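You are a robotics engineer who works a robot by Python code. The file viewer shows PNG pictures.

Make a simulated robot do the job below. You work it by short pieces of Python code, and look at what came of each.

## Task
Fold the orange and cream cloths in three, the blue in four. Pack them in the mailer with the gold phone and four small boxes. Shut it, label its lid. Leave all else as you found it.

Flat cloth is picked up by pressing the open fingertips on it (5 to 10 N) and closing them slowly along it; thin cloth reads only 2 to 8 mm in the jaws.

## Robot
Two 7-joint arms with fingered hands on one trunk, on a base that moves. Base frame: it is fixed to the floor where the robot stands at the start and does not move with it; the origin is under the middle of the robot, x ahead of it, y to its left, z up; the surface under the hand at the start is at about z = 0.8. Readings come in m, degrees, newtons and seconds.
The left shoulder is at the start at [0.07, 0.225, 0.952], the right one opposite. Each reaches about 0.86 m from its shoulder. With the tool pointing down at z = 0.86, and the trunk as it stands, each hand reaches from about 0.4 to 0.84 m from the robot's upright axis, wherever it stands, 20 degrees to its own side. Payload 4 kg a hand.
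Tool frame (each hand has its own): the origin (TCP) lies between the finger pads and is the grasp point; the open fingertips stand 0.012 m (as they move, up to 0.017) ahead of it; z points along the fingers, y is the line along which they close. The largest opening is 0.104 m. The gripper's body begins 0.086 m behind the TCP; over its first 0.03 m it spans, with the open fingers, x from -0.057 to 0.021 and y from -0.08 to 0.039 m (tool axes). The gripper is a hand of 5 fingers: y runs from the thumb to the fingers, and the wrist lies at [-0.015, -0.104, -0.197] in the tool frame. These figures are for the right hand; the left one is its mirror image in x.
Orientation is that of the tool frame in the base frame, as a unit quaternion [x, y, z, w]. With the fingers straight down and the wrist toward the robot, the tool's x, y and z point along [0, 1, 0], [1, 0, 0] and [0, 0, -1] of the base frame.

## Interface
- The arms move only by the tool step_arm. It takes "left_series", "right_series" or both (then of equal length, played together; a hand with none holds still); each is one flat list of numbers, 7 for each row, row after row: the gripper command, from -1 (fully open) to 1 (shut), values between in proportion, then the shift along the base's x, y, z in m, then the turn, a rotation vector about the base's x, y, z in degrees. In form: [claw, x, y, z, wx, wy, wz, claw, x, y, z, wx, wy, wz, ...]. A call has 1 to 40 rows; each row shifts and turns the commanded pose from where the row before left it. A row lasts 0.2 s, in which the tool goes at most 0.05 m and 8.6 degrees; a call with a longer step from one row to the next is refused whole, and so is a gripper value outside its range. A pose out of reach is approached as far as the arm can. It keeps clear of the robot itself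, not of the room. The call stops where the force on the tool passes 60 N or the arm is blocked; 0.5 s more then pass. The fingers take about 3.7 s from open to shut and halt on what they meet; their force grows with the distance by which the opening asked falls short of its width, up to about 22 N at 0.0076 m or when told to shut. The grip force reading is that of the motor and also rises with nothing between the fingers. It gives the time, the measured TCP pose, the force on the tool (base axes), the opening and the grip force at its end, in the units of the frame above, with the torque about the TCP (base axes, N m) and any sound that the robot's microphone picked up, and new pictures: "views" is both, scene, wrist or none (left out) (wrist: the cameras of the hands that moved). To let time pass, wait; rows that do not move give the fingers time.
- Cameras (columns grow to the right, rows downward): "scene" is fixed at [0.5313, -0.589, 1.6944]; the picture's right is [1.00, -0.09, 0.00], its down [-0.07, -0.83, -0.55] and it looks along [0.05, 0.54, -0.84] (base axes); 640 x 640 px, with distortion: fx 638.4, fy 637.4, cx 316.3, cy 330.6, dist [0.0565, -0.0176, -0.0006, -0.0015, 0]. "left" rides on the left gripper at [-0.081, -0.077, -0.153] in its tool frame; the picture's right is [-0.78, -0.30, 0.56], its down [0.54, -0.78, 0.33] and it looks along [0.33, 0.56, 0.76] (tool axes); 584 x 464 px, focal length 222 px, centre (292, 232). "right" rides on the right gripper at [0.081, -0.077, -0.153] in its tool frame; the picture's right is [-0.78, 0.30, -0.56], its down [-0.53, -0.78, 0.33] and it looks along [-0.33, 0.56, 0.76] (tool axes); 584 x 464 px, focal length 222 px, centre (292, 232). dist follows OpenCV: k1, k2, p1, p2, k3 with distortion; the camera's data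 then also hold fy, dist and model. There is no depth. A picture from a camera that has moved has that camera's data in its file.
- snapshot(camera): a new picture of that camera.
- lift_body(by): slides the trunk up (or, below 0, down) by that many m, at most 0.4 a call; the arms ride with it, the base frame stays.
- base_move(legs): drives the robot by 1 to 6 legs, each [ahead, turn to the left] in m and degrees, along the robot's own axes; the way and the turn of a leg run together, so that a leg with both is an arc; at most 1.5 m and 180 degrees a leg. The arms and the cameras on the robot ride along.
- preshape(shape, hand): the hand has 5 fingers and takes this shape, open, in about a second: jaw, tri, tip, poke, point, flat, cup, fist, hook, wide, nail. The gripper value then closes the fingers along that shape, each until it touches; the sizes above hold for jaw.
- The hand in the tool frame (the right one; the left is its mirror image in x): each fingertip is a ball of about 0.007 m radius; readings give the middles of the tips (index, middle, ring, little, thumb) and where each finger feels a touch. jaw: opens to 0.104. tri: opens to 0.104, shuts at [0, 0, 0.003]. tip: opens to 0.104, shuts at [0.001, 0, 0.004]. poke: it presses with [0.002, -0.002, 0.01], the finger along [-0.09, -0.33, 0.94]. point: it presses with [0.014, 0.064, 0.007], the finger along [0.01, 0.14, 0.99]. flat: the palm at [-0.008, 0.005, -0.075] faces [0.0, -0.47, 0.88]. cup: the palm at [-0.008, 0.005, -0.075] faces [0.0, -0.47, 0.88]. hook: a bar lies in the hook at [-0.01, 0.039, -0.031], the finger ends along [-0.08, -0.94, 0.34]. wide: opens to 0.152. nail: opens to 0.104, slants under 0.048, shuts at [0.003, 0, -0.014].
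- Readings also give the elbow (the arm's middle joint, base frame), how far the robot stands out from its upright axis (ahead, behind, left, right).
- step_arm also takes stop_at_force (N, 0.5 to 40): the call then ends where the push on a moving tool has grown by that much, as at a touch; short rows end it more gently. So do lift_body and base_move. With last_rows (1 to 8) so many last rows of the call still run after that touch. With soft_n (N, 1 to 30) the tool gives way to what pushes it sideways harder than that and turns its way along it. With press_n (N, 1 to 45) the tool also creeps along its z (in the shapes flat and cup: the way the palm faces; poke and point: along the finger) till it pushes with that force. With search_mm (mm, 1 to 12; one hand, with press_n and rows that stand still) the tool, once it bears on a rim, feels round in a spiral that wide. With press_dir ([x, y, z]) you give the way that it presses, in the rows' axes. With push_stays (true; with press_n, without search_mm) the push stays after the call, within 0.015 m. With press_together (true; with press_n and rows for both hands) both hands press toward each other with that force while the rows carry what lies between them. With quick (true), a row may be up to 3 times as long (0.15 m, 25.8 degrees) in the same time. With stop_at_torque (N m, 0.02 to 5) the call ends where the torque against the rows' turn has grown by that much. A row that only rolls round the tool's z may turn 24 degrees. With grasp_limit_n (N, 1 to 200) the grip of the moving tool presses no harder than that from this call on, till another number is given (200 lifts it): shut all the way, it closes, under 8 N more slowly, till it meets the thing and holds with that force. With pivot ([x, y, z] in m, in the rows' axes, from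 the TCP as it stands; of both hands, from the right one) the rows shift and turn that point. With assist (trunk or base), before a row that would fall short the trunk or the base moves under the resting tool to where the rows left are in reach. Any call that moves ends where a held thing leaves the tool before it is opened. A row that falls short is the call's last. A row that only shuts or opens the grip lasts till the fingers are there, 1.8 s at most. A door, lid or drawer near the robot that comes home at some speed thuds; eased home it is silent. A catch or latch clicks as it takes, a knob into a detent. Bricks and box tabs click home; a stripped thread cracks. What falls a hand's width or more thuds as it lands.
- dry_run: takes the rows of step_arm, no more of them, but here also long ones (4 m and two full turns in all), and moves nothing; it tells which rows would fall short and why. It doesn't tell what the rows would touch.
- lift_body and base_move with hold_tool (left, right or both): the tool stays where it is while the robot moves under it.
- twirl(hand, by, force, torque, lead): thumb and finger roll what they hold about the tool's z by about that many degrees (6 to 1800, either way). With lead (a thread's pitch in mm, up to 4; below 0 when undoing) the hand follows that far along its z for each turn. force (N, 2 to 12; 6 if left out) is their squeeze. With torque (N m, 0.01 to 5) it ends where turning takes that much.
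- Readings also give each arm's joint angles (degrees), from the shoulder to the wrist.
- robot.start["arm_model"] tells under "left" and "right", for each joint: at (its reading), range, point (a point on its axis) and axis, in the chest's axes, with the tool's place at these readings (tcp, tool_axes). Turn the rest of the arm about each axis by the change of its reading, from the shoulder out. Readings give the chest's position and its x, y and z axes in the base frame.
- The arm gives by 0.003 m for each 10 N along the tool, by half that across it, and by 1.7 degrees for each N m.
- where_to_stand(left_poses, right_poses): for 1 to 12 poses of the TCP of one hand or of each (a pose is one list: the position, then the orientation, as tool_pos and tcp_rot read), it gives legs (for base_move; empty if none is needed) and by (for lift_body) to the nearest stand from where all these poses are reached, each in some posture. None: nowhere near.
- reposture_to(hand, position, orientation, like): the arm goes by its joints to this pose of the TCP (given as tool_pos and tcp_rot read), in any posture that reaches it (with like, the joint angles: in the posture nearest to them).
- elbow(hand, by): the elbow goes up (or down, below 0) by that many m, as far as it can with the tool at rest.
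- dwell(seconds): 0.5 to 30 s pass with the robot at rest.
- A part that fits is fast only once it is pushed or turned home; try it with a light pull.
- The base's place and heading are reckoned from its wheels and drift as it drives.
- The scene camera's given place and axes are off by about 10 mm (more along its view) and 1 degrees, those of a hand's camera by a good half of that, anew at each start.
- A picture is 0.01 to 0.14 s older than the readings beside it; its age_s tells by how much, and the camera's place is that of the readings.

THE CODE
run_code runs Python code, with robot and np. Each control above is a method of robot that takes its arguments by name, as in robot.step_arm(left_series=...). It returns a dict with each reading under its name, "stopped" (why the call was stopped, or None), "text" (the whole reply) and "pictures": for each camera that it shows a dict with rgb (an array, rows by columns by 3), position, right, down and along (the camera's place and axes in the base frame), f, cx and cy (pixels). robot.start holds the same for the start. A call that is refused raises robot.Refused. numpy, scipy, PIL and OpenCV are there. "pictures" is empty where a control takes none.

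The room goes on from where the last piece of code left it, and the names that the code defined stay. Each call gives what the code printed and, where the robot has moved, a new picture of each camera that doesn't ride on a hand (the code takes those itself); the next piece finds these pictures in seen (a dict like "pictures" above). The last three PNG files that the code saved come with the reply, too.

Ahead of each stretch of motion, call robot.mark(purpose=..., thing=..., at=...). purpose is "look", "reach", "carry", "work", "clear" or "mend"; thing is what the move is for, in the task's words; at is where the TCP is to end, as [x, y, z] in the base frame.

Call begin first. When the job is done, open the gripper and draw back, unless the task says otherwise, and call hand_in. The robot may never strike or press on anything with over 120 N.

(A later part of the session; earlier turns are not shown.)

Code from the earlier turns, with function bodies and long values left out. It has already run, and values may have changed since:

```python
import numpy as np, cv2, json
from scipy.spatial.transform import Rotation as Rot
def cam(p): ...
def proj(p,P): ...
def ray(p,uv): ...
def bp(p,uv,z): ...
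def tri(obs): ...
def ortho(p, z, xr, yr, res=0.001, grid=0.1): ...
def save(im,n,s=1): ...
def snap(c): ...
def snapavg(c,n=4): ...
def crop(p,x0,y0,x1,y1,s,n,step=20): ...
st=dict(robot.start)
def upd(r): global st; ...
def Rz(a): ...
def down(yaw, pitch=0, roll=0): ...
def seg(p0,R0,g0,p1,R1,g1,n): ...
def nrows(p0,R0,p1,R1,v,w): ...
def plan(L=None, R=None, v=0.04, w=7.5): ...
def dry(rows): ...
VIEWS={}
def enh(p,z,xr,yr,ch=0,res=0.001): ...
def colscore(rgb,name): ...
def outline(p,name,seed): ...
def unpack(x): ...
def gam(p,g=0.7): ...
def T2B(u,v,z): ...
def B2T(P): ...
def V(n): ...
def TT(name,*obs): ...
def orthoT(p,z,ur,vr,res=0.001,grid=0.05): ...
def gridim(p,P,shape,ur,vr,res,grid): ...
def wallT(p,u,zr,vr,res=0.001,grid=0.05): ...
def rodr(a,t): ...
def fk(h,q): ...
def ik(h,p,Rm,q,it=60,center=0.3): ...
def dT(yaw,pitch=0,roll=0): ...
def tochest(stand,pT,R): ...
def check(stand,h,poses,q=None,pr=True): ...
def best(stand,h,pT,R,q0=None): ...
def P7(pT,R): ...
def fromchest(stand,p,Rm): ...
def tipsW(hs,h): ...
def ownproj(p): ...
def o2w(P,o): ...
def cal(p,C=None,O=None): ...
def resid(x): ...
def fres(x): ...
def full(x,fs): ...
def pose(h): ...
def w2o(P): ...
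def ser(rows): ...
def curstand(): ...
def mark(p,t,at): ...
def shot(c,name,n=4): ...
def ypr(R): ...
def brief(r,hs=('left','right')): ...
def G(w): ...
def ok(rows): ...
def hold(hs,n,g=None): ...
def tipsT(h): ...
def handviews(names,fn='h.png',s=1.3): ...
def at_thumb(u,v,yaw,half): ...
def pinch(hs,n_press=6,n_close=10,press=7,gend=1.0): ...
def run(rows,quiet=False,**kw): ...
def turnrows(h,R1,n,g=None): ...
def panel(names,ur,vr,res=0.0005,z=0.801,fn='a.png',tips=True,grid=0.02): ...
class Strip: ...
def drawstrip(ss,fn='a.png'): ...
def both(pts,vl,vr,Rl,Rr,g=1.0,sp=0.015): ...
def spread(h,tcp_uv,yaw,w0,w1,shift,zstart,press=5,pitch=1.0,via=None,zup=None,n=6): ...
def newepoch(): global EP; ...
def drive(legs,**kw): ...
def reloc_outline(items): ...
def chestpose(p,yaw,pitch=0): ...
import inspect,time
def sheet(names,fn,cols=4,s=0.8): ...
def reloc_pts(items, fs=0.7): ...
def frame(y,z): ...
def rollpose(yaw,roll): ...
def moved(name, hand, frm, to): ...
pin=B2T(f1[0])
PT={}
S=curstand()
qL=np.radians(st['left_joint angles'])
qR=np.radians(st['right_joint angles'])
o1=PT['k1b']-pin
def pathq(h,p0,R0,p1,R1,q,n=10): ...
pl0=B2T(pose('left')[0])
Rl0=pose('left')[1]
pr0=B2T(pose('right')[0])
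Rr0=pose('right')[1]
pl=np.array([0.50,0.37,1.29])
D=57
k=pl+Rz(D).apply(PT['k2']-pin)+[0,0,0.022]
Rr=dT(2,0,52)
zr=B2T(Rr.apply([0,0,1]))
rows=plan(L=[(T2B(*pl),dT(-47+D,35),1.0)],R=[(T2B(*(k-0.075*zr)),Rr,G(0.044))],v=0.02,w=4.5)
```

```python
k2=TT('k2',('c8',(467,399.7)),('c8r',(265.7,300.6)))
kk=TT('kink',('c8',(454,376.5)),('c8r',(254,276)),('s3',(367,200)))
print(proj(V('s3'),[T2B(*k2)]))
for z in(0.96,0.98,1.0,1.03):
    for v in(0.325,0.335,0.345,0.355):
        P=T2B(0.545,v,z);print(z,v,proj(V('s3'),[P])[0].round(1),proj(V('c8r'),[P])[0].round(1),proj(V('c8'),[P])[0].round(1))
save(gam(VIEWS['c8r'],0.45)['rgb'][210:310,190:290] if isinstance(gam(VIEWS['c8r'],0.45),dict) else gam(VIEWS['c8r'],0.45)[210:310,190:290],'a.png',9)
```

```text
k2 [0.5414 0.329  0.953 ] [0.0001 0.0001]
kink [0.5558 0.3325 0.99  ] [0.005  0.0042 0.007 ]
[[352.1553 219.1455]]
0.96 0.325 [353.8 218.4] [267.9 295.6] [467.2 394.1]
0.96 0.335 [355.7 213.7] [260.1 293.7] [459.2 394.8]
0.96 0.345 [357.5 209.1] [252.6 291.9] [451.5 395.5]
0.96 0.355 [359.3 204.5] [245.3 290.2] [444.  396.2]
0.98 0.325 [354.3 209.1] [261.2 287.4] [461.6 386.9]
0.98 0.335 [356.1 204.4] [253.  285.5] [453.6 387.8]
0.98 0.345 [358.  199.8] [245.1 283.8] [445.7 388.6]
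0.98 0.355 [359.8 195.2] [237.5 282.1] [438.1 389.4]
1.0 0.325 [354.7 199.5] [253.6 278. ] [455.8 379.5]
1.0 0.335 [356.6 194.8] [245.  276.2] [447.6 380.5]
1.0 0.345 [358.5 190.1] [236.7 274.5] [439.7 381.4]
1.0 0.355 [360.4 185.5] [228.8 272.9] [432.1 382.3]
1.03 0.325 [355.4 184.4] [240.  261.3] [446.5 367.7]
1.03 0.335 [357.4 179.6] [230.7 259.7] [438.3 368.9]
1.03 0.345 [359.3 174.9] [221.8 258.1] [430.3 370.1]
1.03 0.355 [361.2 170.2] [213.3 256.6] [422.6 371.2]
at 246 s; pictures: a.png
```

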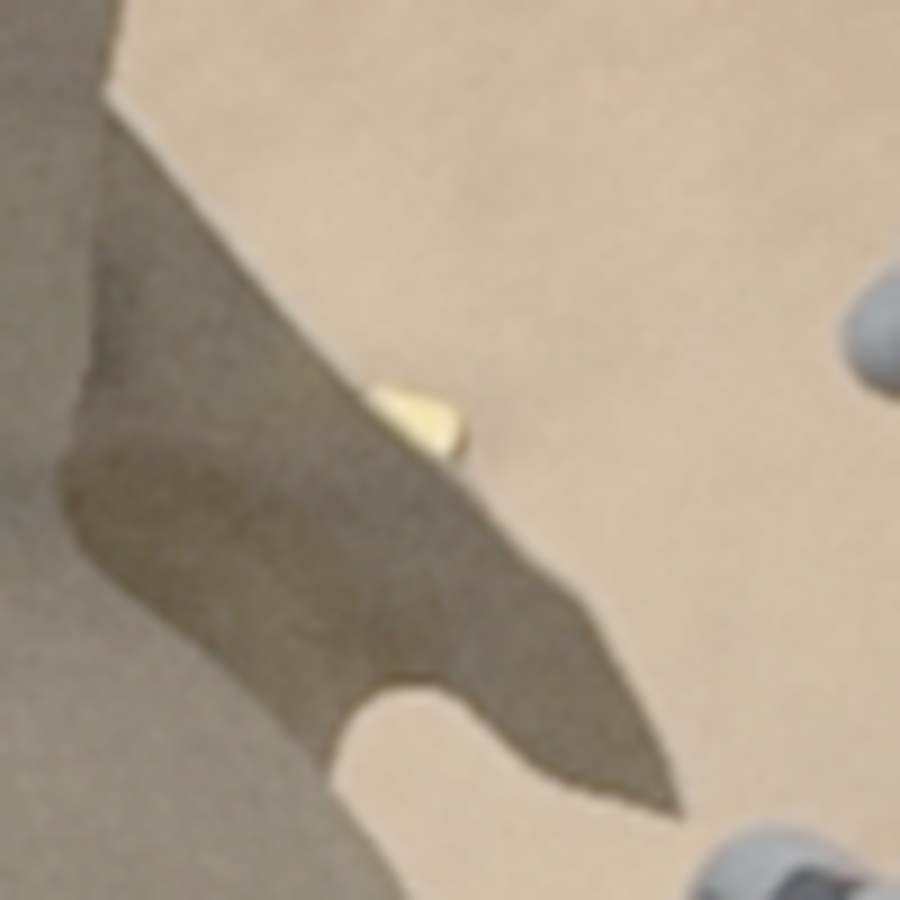

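```python
mark('reach','cream cloth',T2B(0.550,0.343,0.976))
r=upd(robot.elbow(hand='right',by=0.08));brief(r,['right'])
run(plan(R=[(T2B(0.550,0.343,0.976),None,G(0.044),0.015)]))
run(hold(['right'],2,1.0))
shot('left','c9',2);shot('right','c9r',2);handviews(['c9','c9r'],'a.png',1.6)
```

```text
t 246.7 stopped: None
  right uvz [0.5476 0.2844 1.0129] ypr [ 1.4 -0.4 52.3] F [-1.6  0.7 -0.3] w 0.0426 gf 0.0 J [ 54  28 -56 112  31 -62 100] elb [ 0.39 -0.17  1.  ]
  | stops so far: 1
t 248.2 stopped: None
  right uvz [0.5494 0.3434 0.9763] ypr [ 1.6 -0.3 52.1] F [-0.7 -2.2  0.3] w 0.0426 gf 0.1 J [ 52  18 -60 102  23 -59 102] elb [ 0.39 -0.11  0.99]
  | stops so far: 1
t 251.3 stopped: None
  right uvz [0.5498 0.3433 0.9761] ypr [ 1.6 -0.3 52.1] F [-1.2 -1.6  0.3] w 0.0 gf 22.2 J [ 52  18 -60 102  23 -59 102] elb [ 0.39 -0.11  0.99]
  | left_mean force: [-1.92, -1.38, -2.59]
  | right_mean force: [-1.49, -1.33, 0.27]
  | stops so far: 1
at 254 s; pictures: scene, a.png
```

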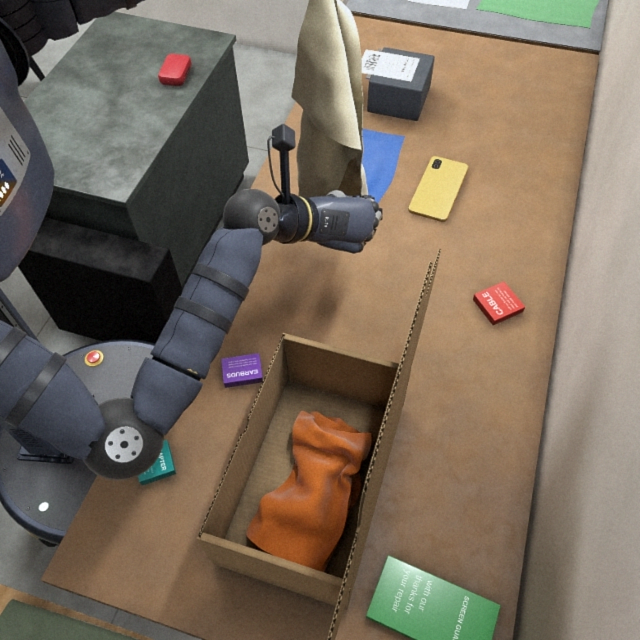

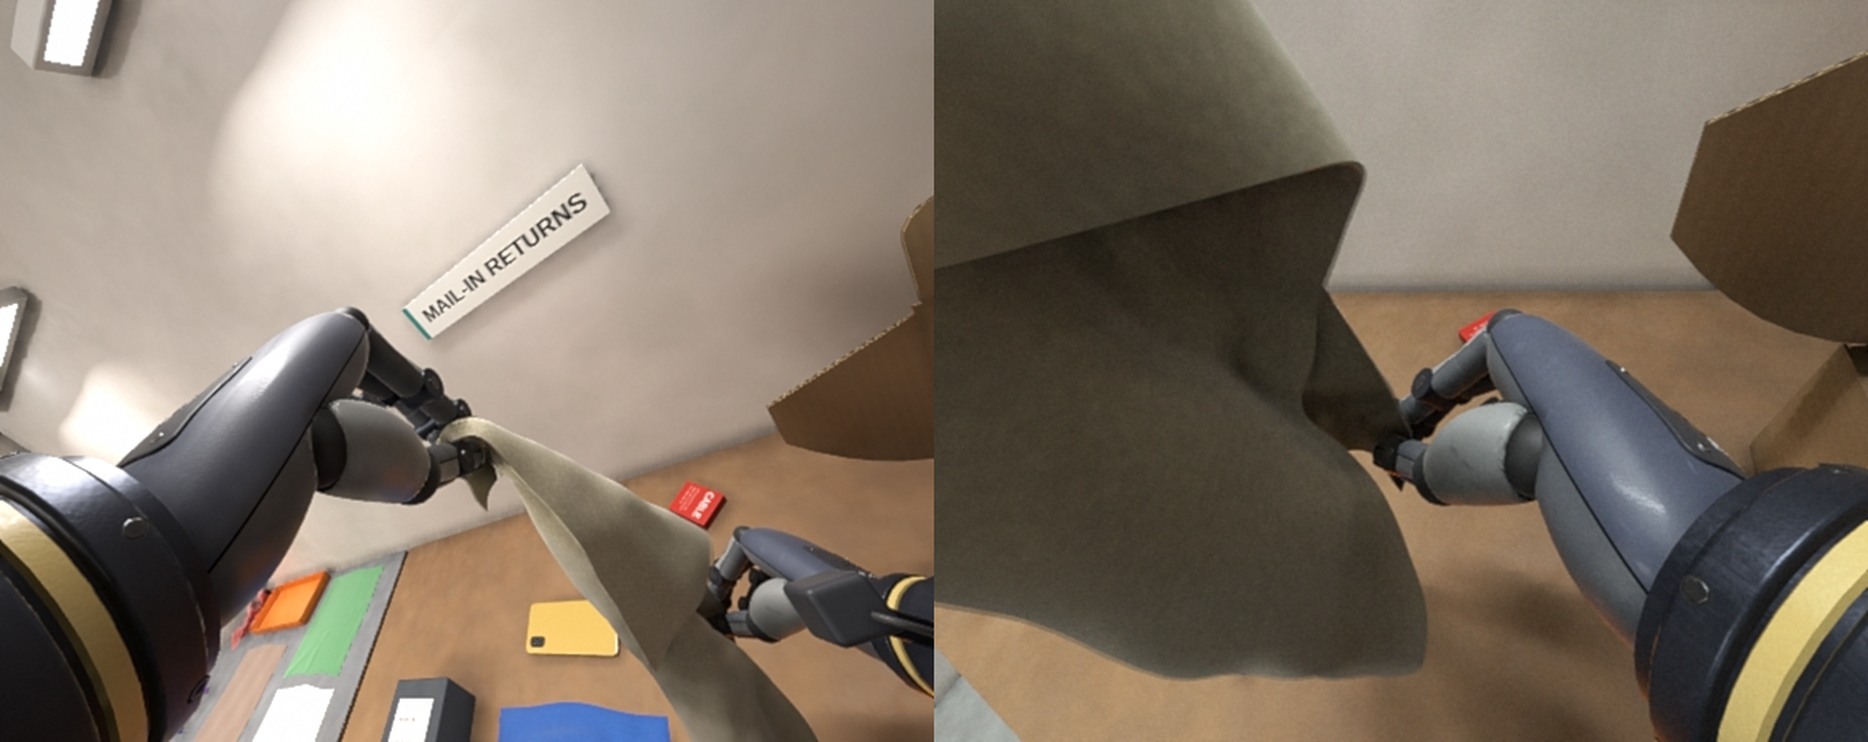

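```python
S=curstand();qL=np.radians(st['left_joint angles']);qR=np.radians(st['right_joint angles'])
Lp=[((0.60,0.46,1.22),dT(-20,20)),((0.675,0.45,1.06),dT(-45,5)),((0.68,0.44,1.0),dT(-45,5)),((0.70,0.34,0.90),dT(-45,1)),((0.712,0.28,0.835),dT(-45,1))]
Rp=[((0.46,0.30,1.0),dT(0,0,45)),((0.385,0.345,1.06),dT(0,0,40)),((0.385,0.345,1.0),dT(0,0,40)),((0.395,0.255,0.90),dT(-5,0,20)),((0.405,0.20,0.835),dT(-10,0,5))]
check(S,'left',Lp,qL);check(S,'right',Rp,qR)
print([np.linalg.norm(np.subtract(a[0],b[0])).round(3) for a,b in zip(Lp,Rp)])
rows=plan(L=[(T2B(*p),R,1.0) for p,R in Lp],R=[(T2B(*p),R,1.0) for p,R in Rp],v=0.025);print(len(rows['left']),ok(rows))
```

```text
left [0.6  0.46 1.22] m 43 j6 q [ 87.  42. -49.  83.  78. -72.   4.] elb [0.22 0.61 1.18] wr [0.45 0.53 1.37] wr_c [0.53 0.3  0.2 ]
left [0.675 0.45  1.06 ] m 37 j4 q [ 87.  22. -59.  39.  93. -76. -45.] elb [0.3  0.53 1.17] wr [0.6  0.55 1.25] wr_c [0.68 0.29 0.07]
left [0.68 0.44 1.  ] m 38 j4 q [ 82.  22. -62.  40.  95. -70. -46.] elb [0.3  0.53 1.14] wr [0.6  0.54 1.19] wr_c [0.68 0.27 0.01]
left [0.7  0.34 0.9 ] m 31 j4 q [ 77.   9. -68.  33.  91. -60. -43.] elb [0.33 0.46 1.11] wr [0.63 0.43 1.1 ] wr_c [ 0.69  0.16 -0.08]
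left [0.712 0.28  0.835] m -3 j4 q [ 75.  -8. -66.   8.  94. -53. -56.] elb [0.34 0.36 1.1 ] wr [0.64 0.37 1.03] wr_c [ 0.68  0.1  -0.14]
right [0.46 0.3  1.  ] m 20 j4 q [ 57.  23. -66. 124.  22. -81. 112.] elb [ 0.4  -0.13  1.01] wr [0.36 0.15 1.13] wr_c [ 0.35 -0.05 -0.05]
right [0.385 0.345 1.06 ] m 20 j4 q [ 86.  10. -81. 124.  39. -92. 135.] elb [ 0.45 -0.05  1.15] wr [0.28 0.21 1.2 ] wr_c [0.29 0.02 0.03]
right [0.385 0.345 1.   ] m 20 j4 q [ 79.  11. -88. 124.  29. -89. 136.] elb [ 0.44 -0.06  1.11] wr [0.28 0.21 1.14] wr_c [ 0.29  0.02 -0.03]
right [0.395 0.255 0.9  ] m 19 j4 q [  82.   15. -102.  125.   35.  -95.  137.] elb [ 0.44 -0.08  1.12] wr [0.28 0.18 1.08] wr_c [ 0.29  0.   -0.09]
right [0.405 0.2   0.835] m 18 j6 q [  83.   13. -113.  120.   42.  -97.  138.] elb [ 0.44 -0.07  1.13] wr [0.3  0.19 1.03] wr_c [ 0.3   0.   -0.14]
[np.float64(0.306), np.float64(0.308), np.float64(0.31), np.float64(0.317), np.float64(0.317)]
left hand would fall short: row 28 (row 28: the arm is stretched; short by 0.008 m and 0.0 degrees; the last pose is in reach with the trunk moved by -0.05 m; with assist the robot looks for a place from which the rows are in reach)
left fingertips at the last pose, as now bent (base frame): [[0.761, -0.024, 0.831], [0.776, -0.014, 0.832], [0.792, -0.009, 0.835], [0.823, -0.04, 0.847], [0.762, -0.011, 0.831]]
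right fingertips at the last pose, as now bent (base frame): [[0.461, 0.027, 0.83], [0.448, 0.016, 0.83], [0.438, -0.001, 0.832], [0.431, -0.015, 0.843], [0.449, 0.029, 0.832]]
28 False
at 256 s; pictures: scene
```

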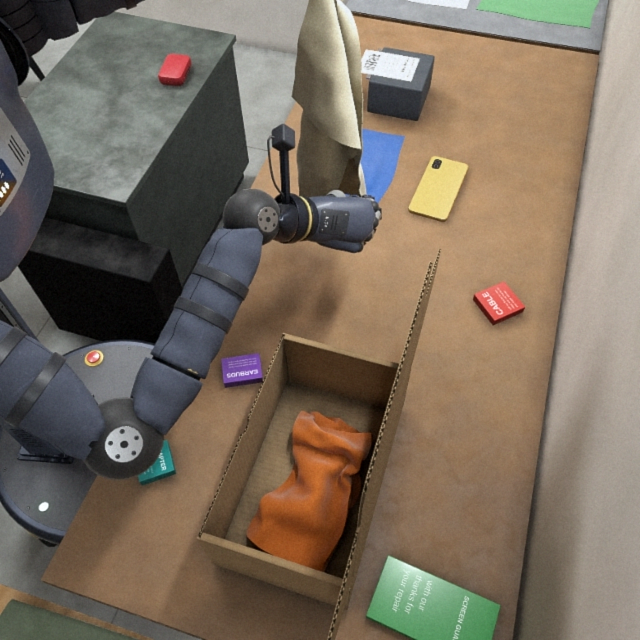

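```python
mark('work','cream cloth',T2B(0.675,0.45,1.07))
Lp=[((0.60,0.46,1.22),dT(-15,20)),((0.678,0.45,1.07),dT(-35,10))]
Rp=[((0.46,0.30,1.0),dT(0,0,45)),((0.385,0.345,1.07),dT(0,0,40))]
rows=plan(L=[(T2B(*p),R,1.0) for p,R in Lp],R=[(T2B(*p),R,1.0) for p,R in Rp],v=0.022)
if ok(rows):
    run(rows);time.sleep(3)
    shot('scene','s4',2);shot('left','c10',2);shot('right','c10r',2);handviews(['c10','c10r'],'a.png',1.6);crop(VIEWS['s4'],200,60,480,340,4,'b.png')
```

```text
t 259.8 stopped: None
  left uvz [0.678  0.4498 1.0701] ypr [-34.9   9.8   0.2] F [ 0.3 -0.2 -0.4] w 0.0 gf 22.5 J [ 79  24 -44  53  78 -73 -30] elb [0.29 0.54 1.13]
  right uvz [0.3849 0.3453 1.0702] ypr [ 0.2  0.3 39.9] F [-0.7 -0.9 -0.9] w 0.0 gf 21.8 J [  74    7  -70  124   32 -101  123] elb [ 0.43 -0.03  1.09]
  | stops so far: 1
at 263 s; pictures: scene, a.png, b.png
```

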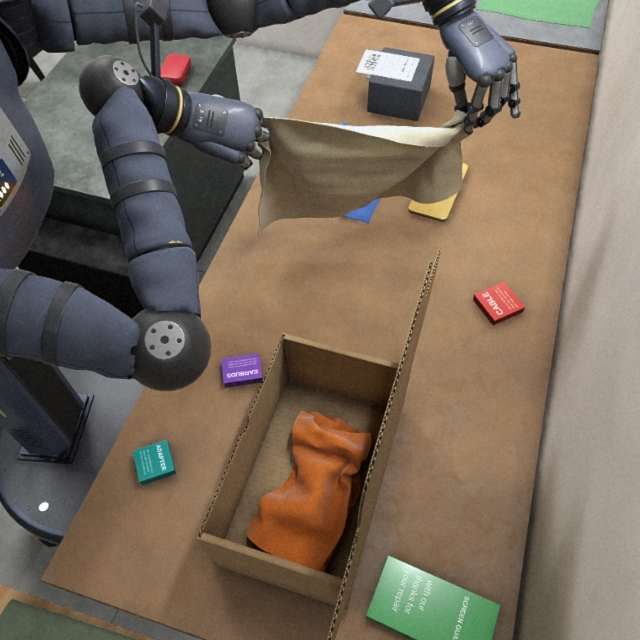

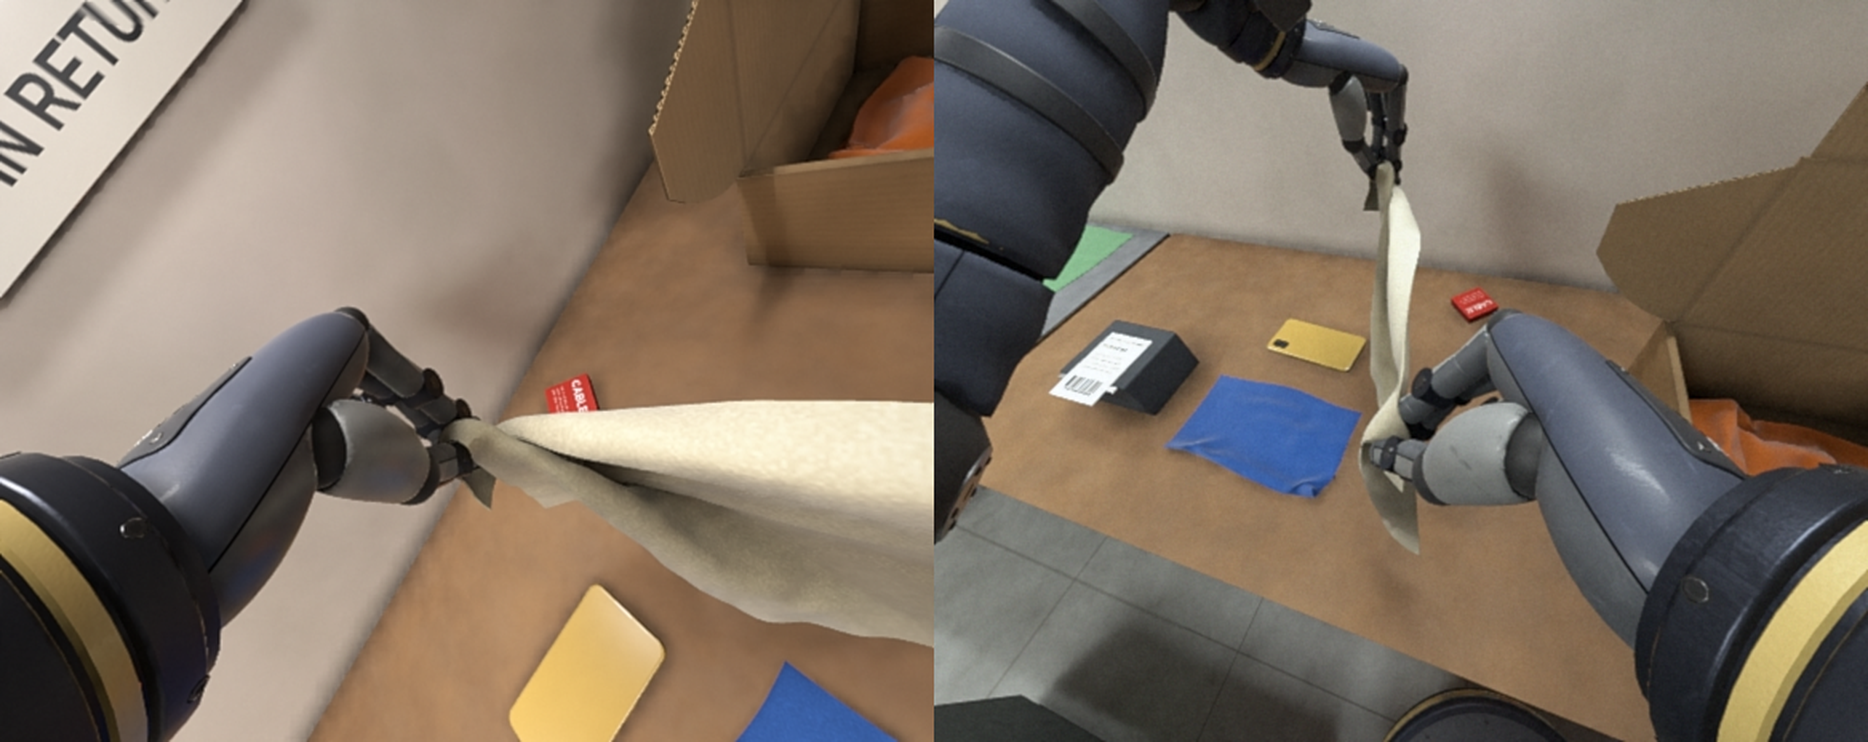

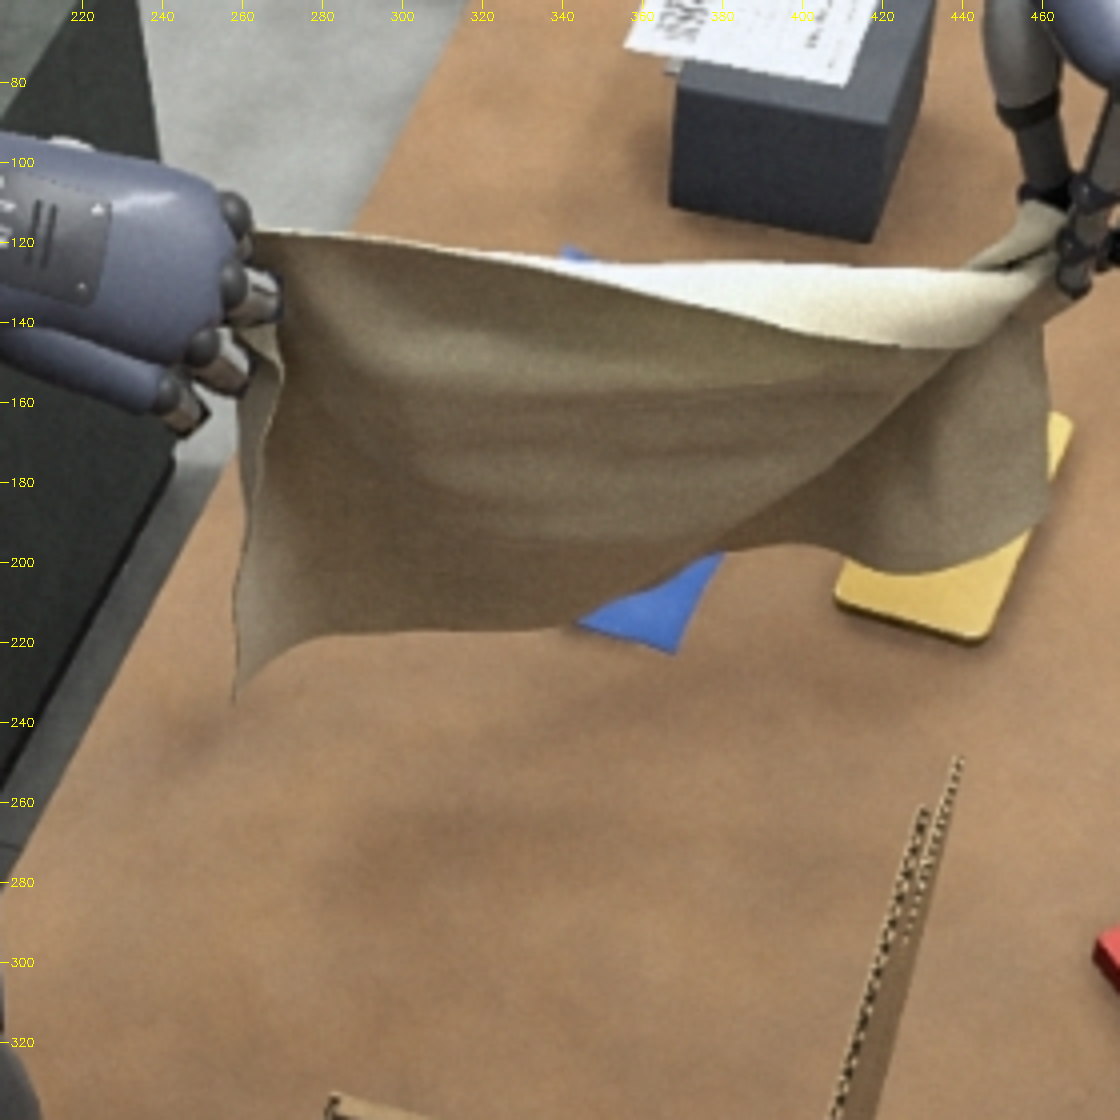

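```python
k3=TT('k3',('s4',(258,236)),('c10r',(302.5,346)))
TT('k1b',('s4',(460,190)),('c10',(342,317)))
print([B2T(bp(V('s4'),np.array([uv]),z)[0]).round(3) for uv in[(300,217),(360,207),(425,203)] for z in(0.91,0.89,0.87)])
crop(VIEWS['c10r'],240,90,340,360,4,'a.png')
```

```text
k3 [0.3735 0.3357 0.8502] [0.0001 0.0001]
k1b [0.6866 0.4654 0.9278] [0.0015 0.0015]
[array([0.449, 0.347, 0.91 ]), array([0.442, 0.364, 0.89 ]), array([0.435, 0.382, 0.87 ]), array([0.536, 0.397, 0.91 ]), array([0.532, 0.416, 0.89 ]), array([0.527, 0.434, 0.87 ]), array([0.636, 0.437, 0.91 ]), array([0.634, 0.457, 0.89 ]), array([0.632, 0.476, 0.87 ])]
at 263 s; pictures: a.png
```

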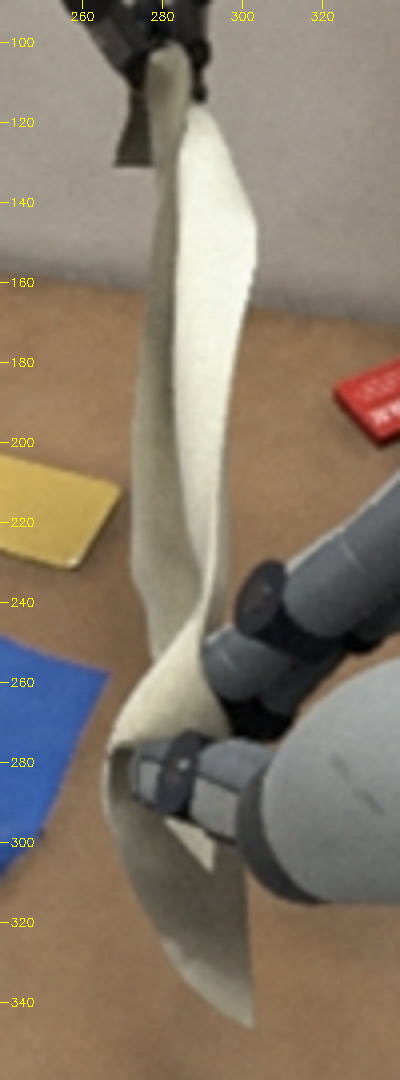

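```python
Rp=[((0.382,0.405,1.035),dT(0,0,45)),((0.382,0.385,1.012),dT(0,0,45)),((0.387,0.32,0.955),dT(0,0,35)),((0.392,0.255,0.895),dT(-3,0,22)),((0.397,0.195,0.845),dT(-5,0,10))]
Lp=[((0.68,0.49,1.01),dT(-35,10)),((0.68,0.478,0.98),dT(-35,10)),((0.685,0.42,0.93),dT(-35,10)),((0.692,0.36,0.88),dT(-33,10)),((0.695,0.30,0.835),dT(-30,10))]
print([np.linalg.norm(np.subtract(a[0],b[0])).round(3) for a,b in zip(Lp,Rp)])
mark('work','cream cloth',T2B(0.397,0.195,0.845))
rows=plan(L=[(T2B(*p),R,1.0) for p,R in Lp],R=[(T2B(*p),R,1.0) for p,R in Rp],v=0.016)
if ok(rows):
    run(rows)
    shot('scene','s5',2);shot('left','c11',2);shot('right','c11r',2);handviews(['c11','c11r'],'a.png',1.6);crop(VIEWS['s5'],200,100,480,380,4,'b.png')
```

```text
[np.float64(0.311), np.float64(0.314), np.float64(0.315), np.float64(0.318), np.float64(0.316)]
t 268.3 stopped: None
  left uvz [0.6953 0.3001 0.8359] ypr [-30.   10.   -0.3] F [-0.3  0.4  0.4] w 0.0 gf 22.0 J [ 58  11 -53  54  60 -47 -16] elb [0.28 0.46 1.01]
  right uvz [0.3973 0.1952 0.8447] ypr [-5.1 -0.2 10.1] F [-0.9  0.1  1.2] w 0.0 gf 21.8 J [  66   22  -98  126   26 -102  123] elb [ 0.42 -0.13  1.04]
  | stops so far: 1
at 270 s; pictures: scene, a.png, b.png
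```

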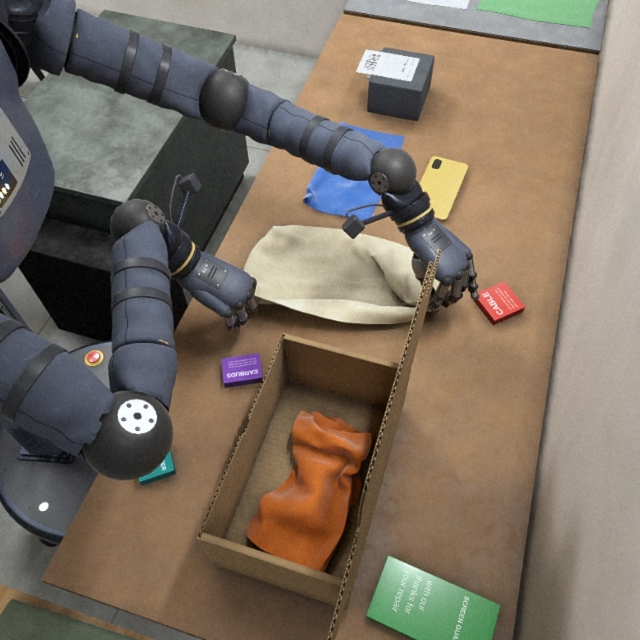

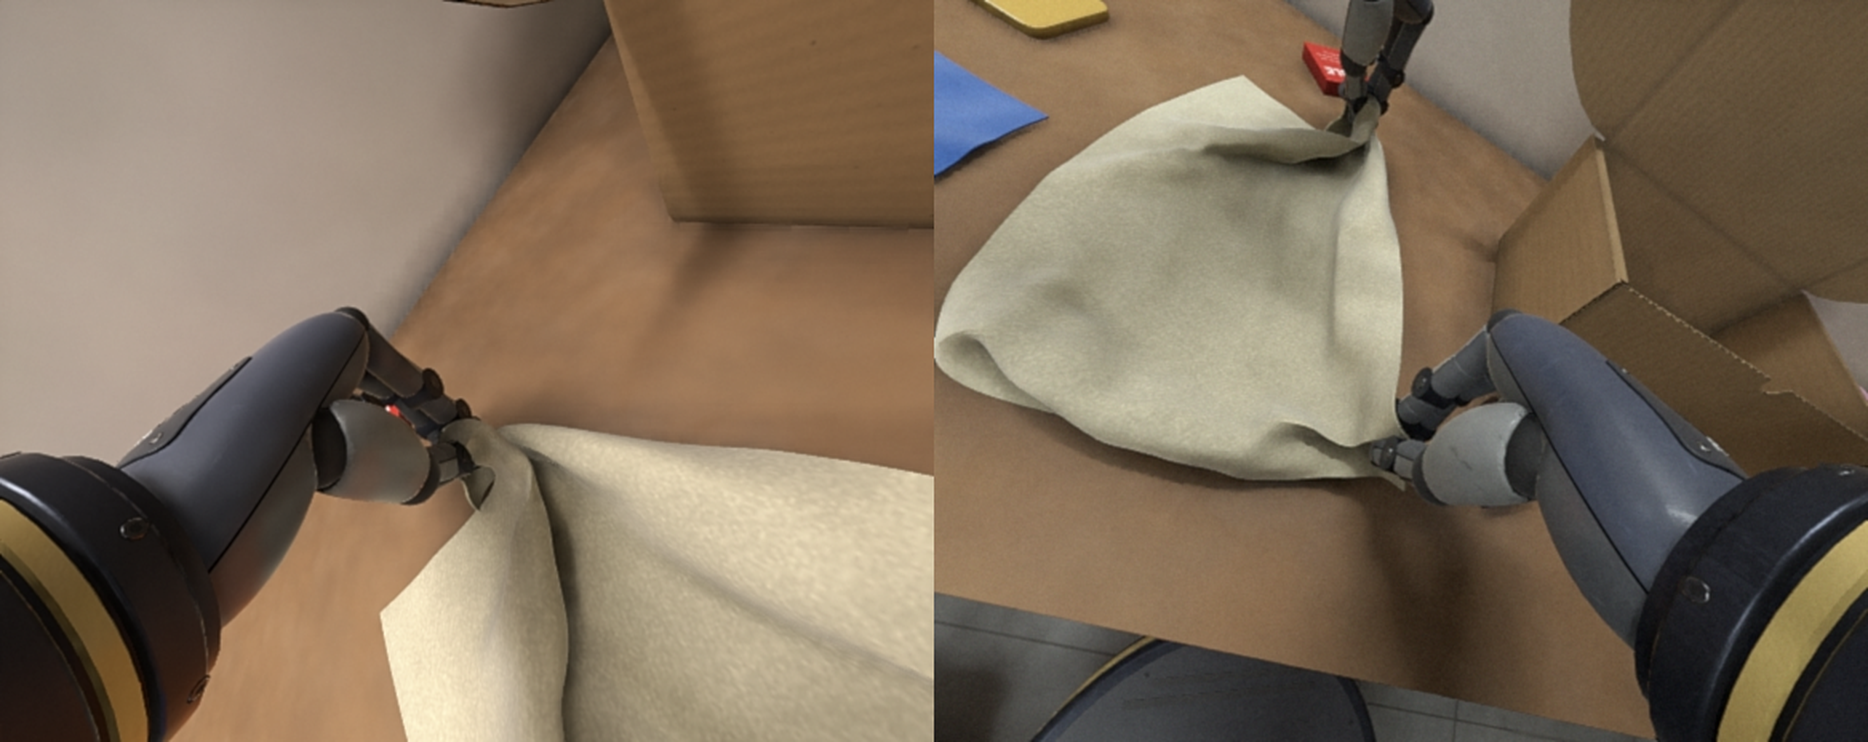

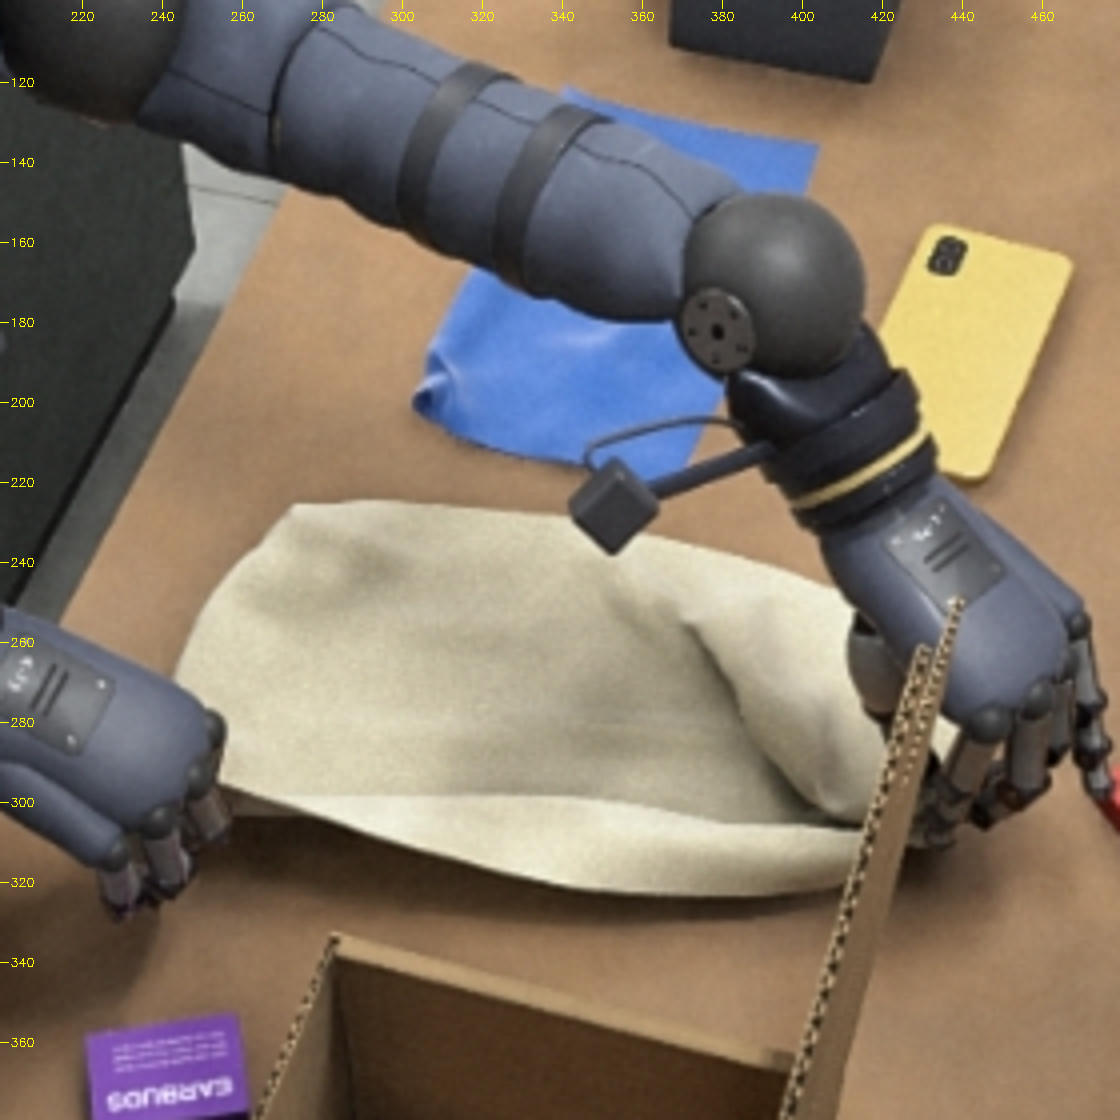

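```python
shot('scene','s5',4);shot('right','c11r',4)
save(np.hstack([orthoT(V(n),0.803,(0.3,0.8),(0.1,0.52),0.0006) for n in('s5','c11r')]),'a.png',1.2)
crop(VIEWS['c11r'],0,170,140,310,8,'b.png');crop(VIEWS['s5'],230,205,330,305,10,'c.png')
```

```text
at 270 s; pictures: a.png, b.png, c.png
```

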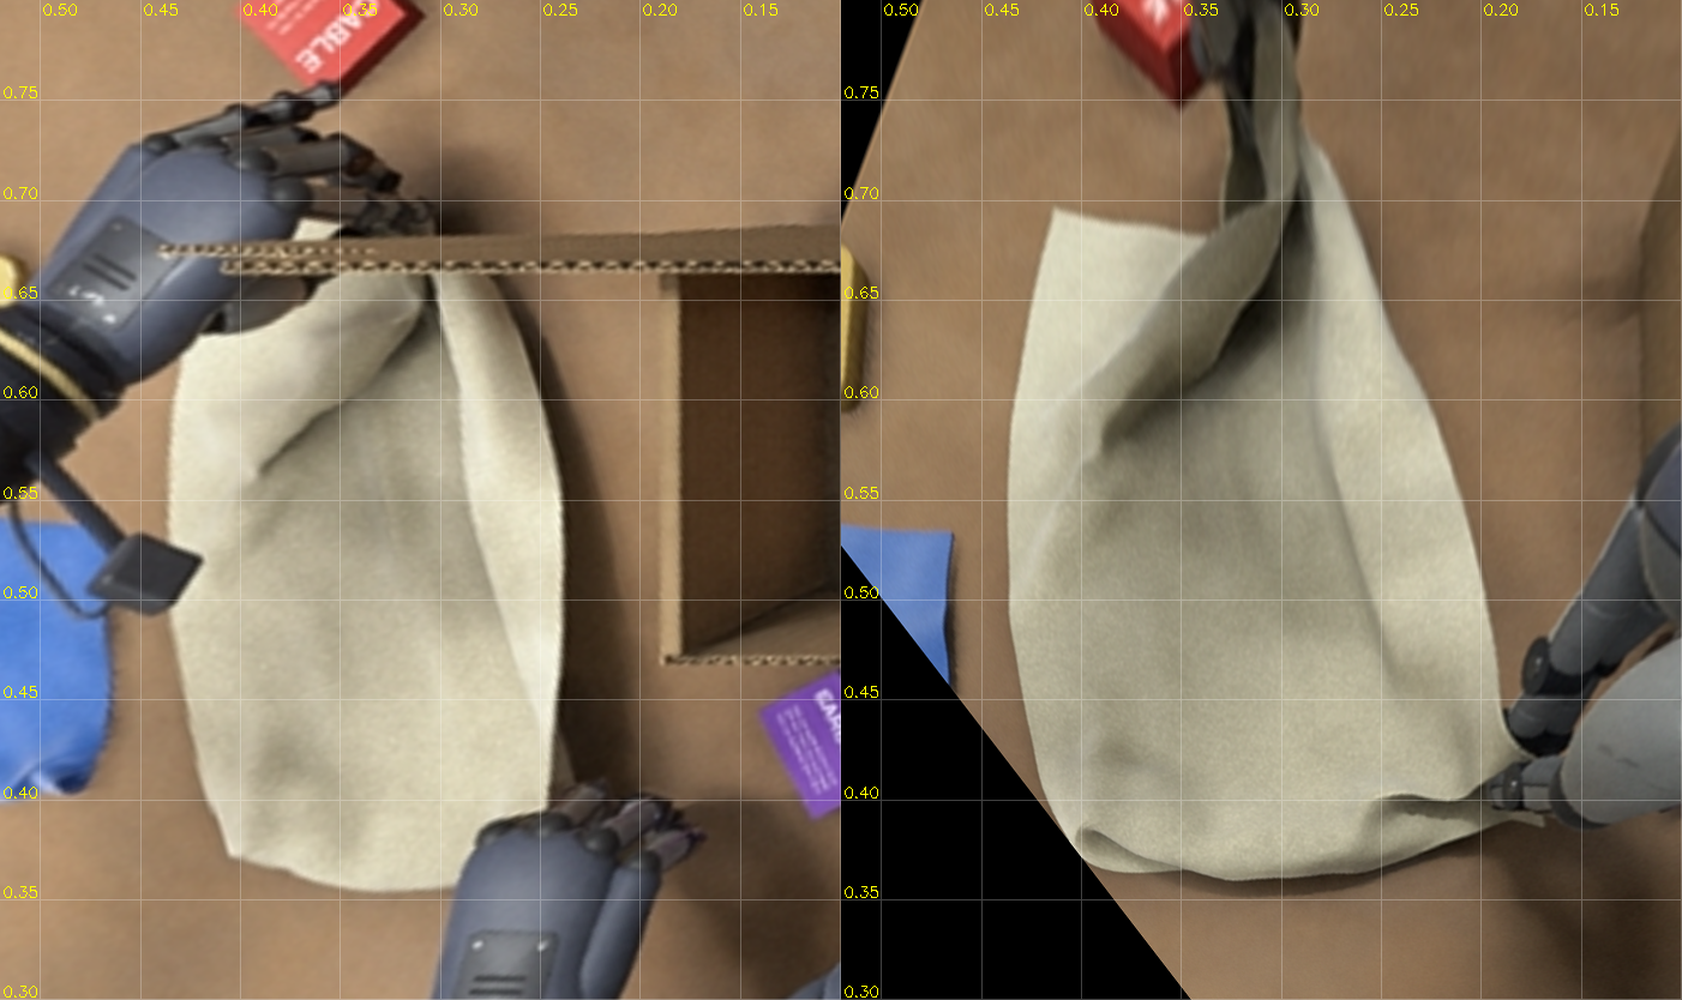

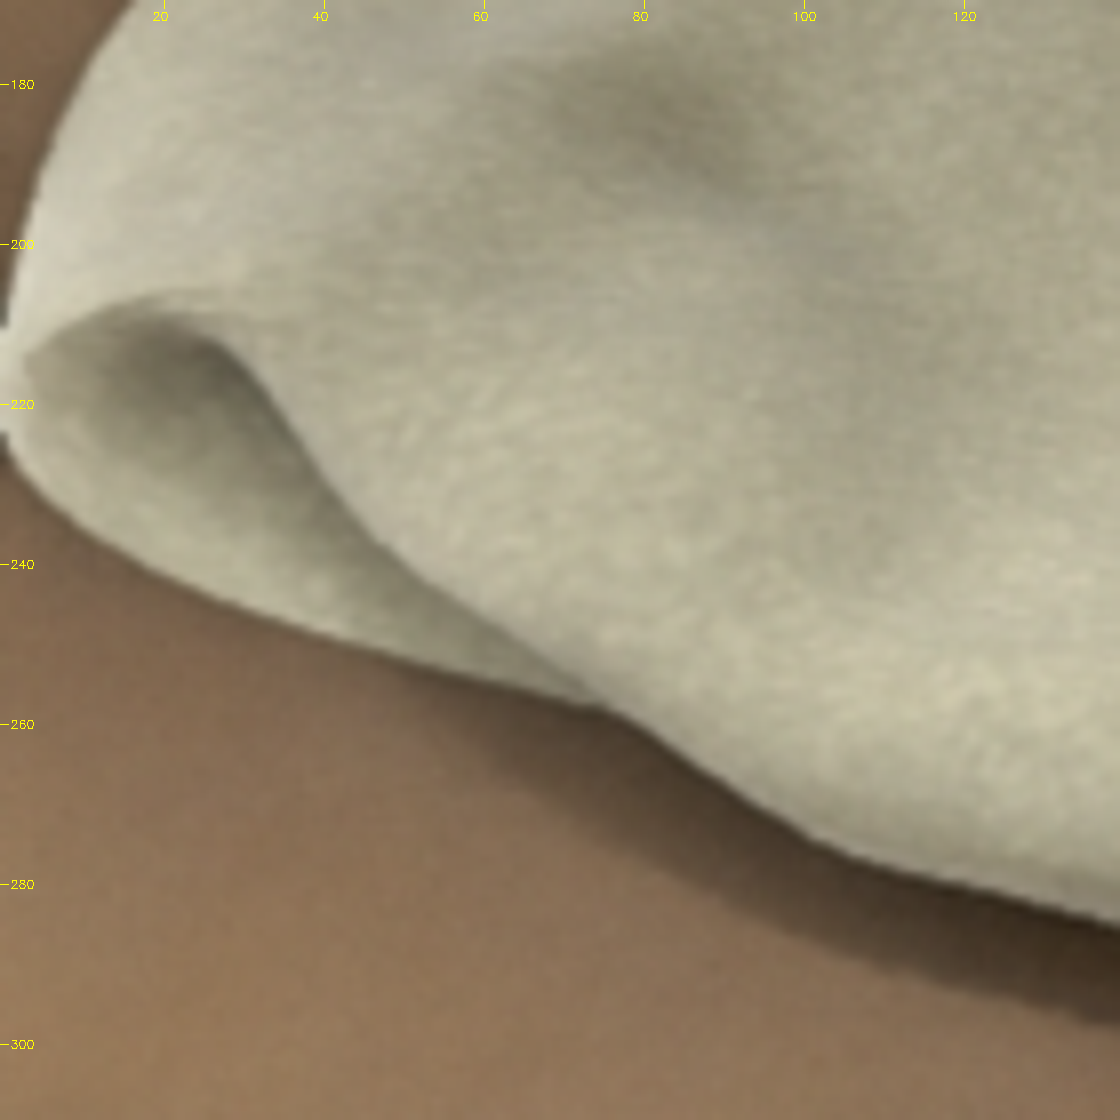

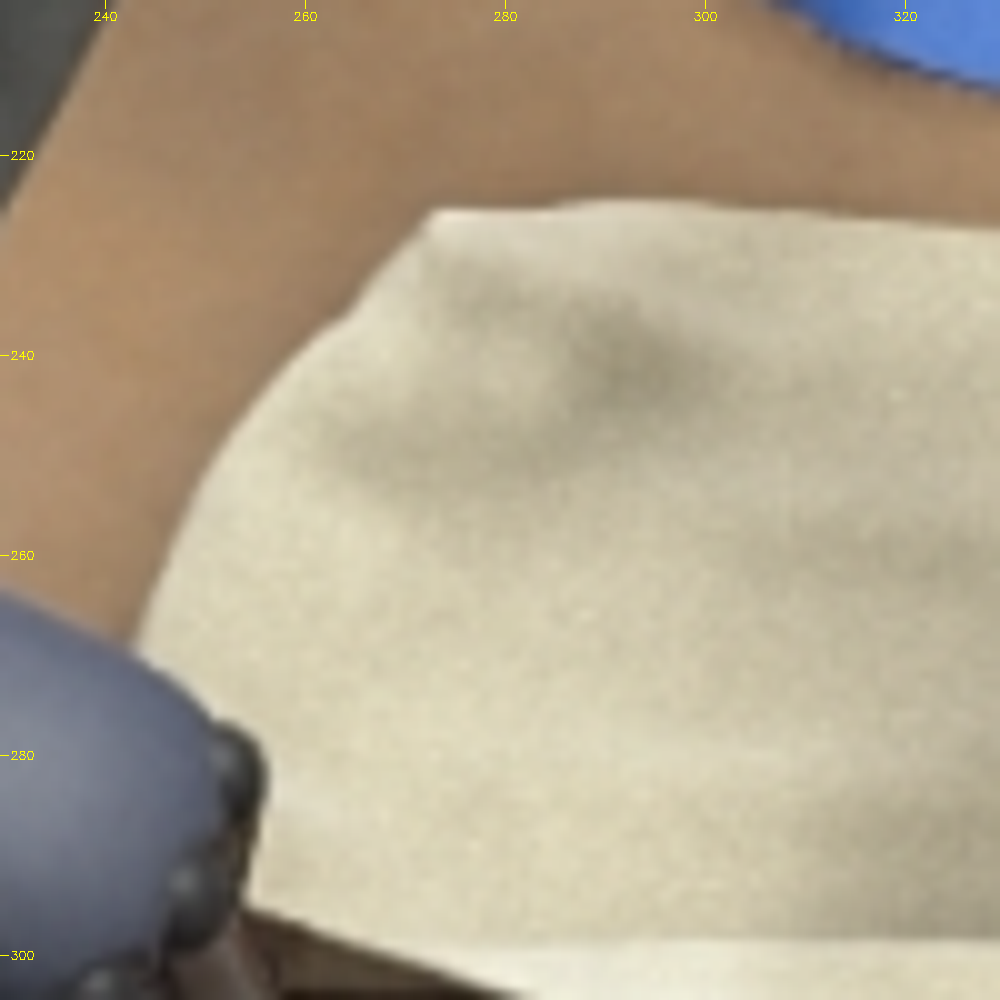

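```python
mark('clear','cream cloth',T2B(0.66,0.40,0.92))
run(plan(L=[(T2B(0.697,0.296,0.826),None,1.0,0.01)],R=[(T2B(0.397,0.19,0.832),dT(0,0,5),1.0,0.01)]),quiet=True)
run(hold(['left','right'],2,G(0.045)),quiet=True)
mark('reach','cream cloth',T2B(0.67,0.39,0.816))
rows=plan(L=[(T2B(0.69,0.305,0.885),None,G(0.045),0.02),(T2B(0.655,0.43,0.92),dT(0,1),G(0.045))],R=[(T2B(0.405,0.195,0.90),dT(5,0,5),G(0.045),0.02),(T2B(0.55,0.24,0.94),dT(25,1),G(0.045))],v=0.03)
if ok(rows):
    run(rows)
    shot('scene','s6',3);shot('left','c12',3);shot('right','c12r',3);handviews(['c12','c12r'],'a.png',1.6)
    save(np.hstack([orthoT(V(n),0.803,(0.3,0.8),(0.1,0.52),0.0007) for n in('s6','c12','c12r')]),'b.png',1.05)
```

```text
t 274.9 stopped: None
  left uvz [0.6552 0.4311 0.9199] ypr [0.  1.1 0.1] F [ 0.6 -0.2  0.1] w 0.044 gf 0.1 J [ 63  26 -51  72  44 -69  22] elb [0.26 0.54 1.05]
  right uvz [0.55   0.2403 0.9397] ypr [24.8  1.1 -0.2] F [ 0.1  0.2 -0.6] w 0.0445 gf 0.1 J [ 84  24 -89 102  48 -76  71] elb [ 0.44 -0.13  1.14]
  | stops so far: 1
at 275 s; pictures: scene, a.png, b.png
```

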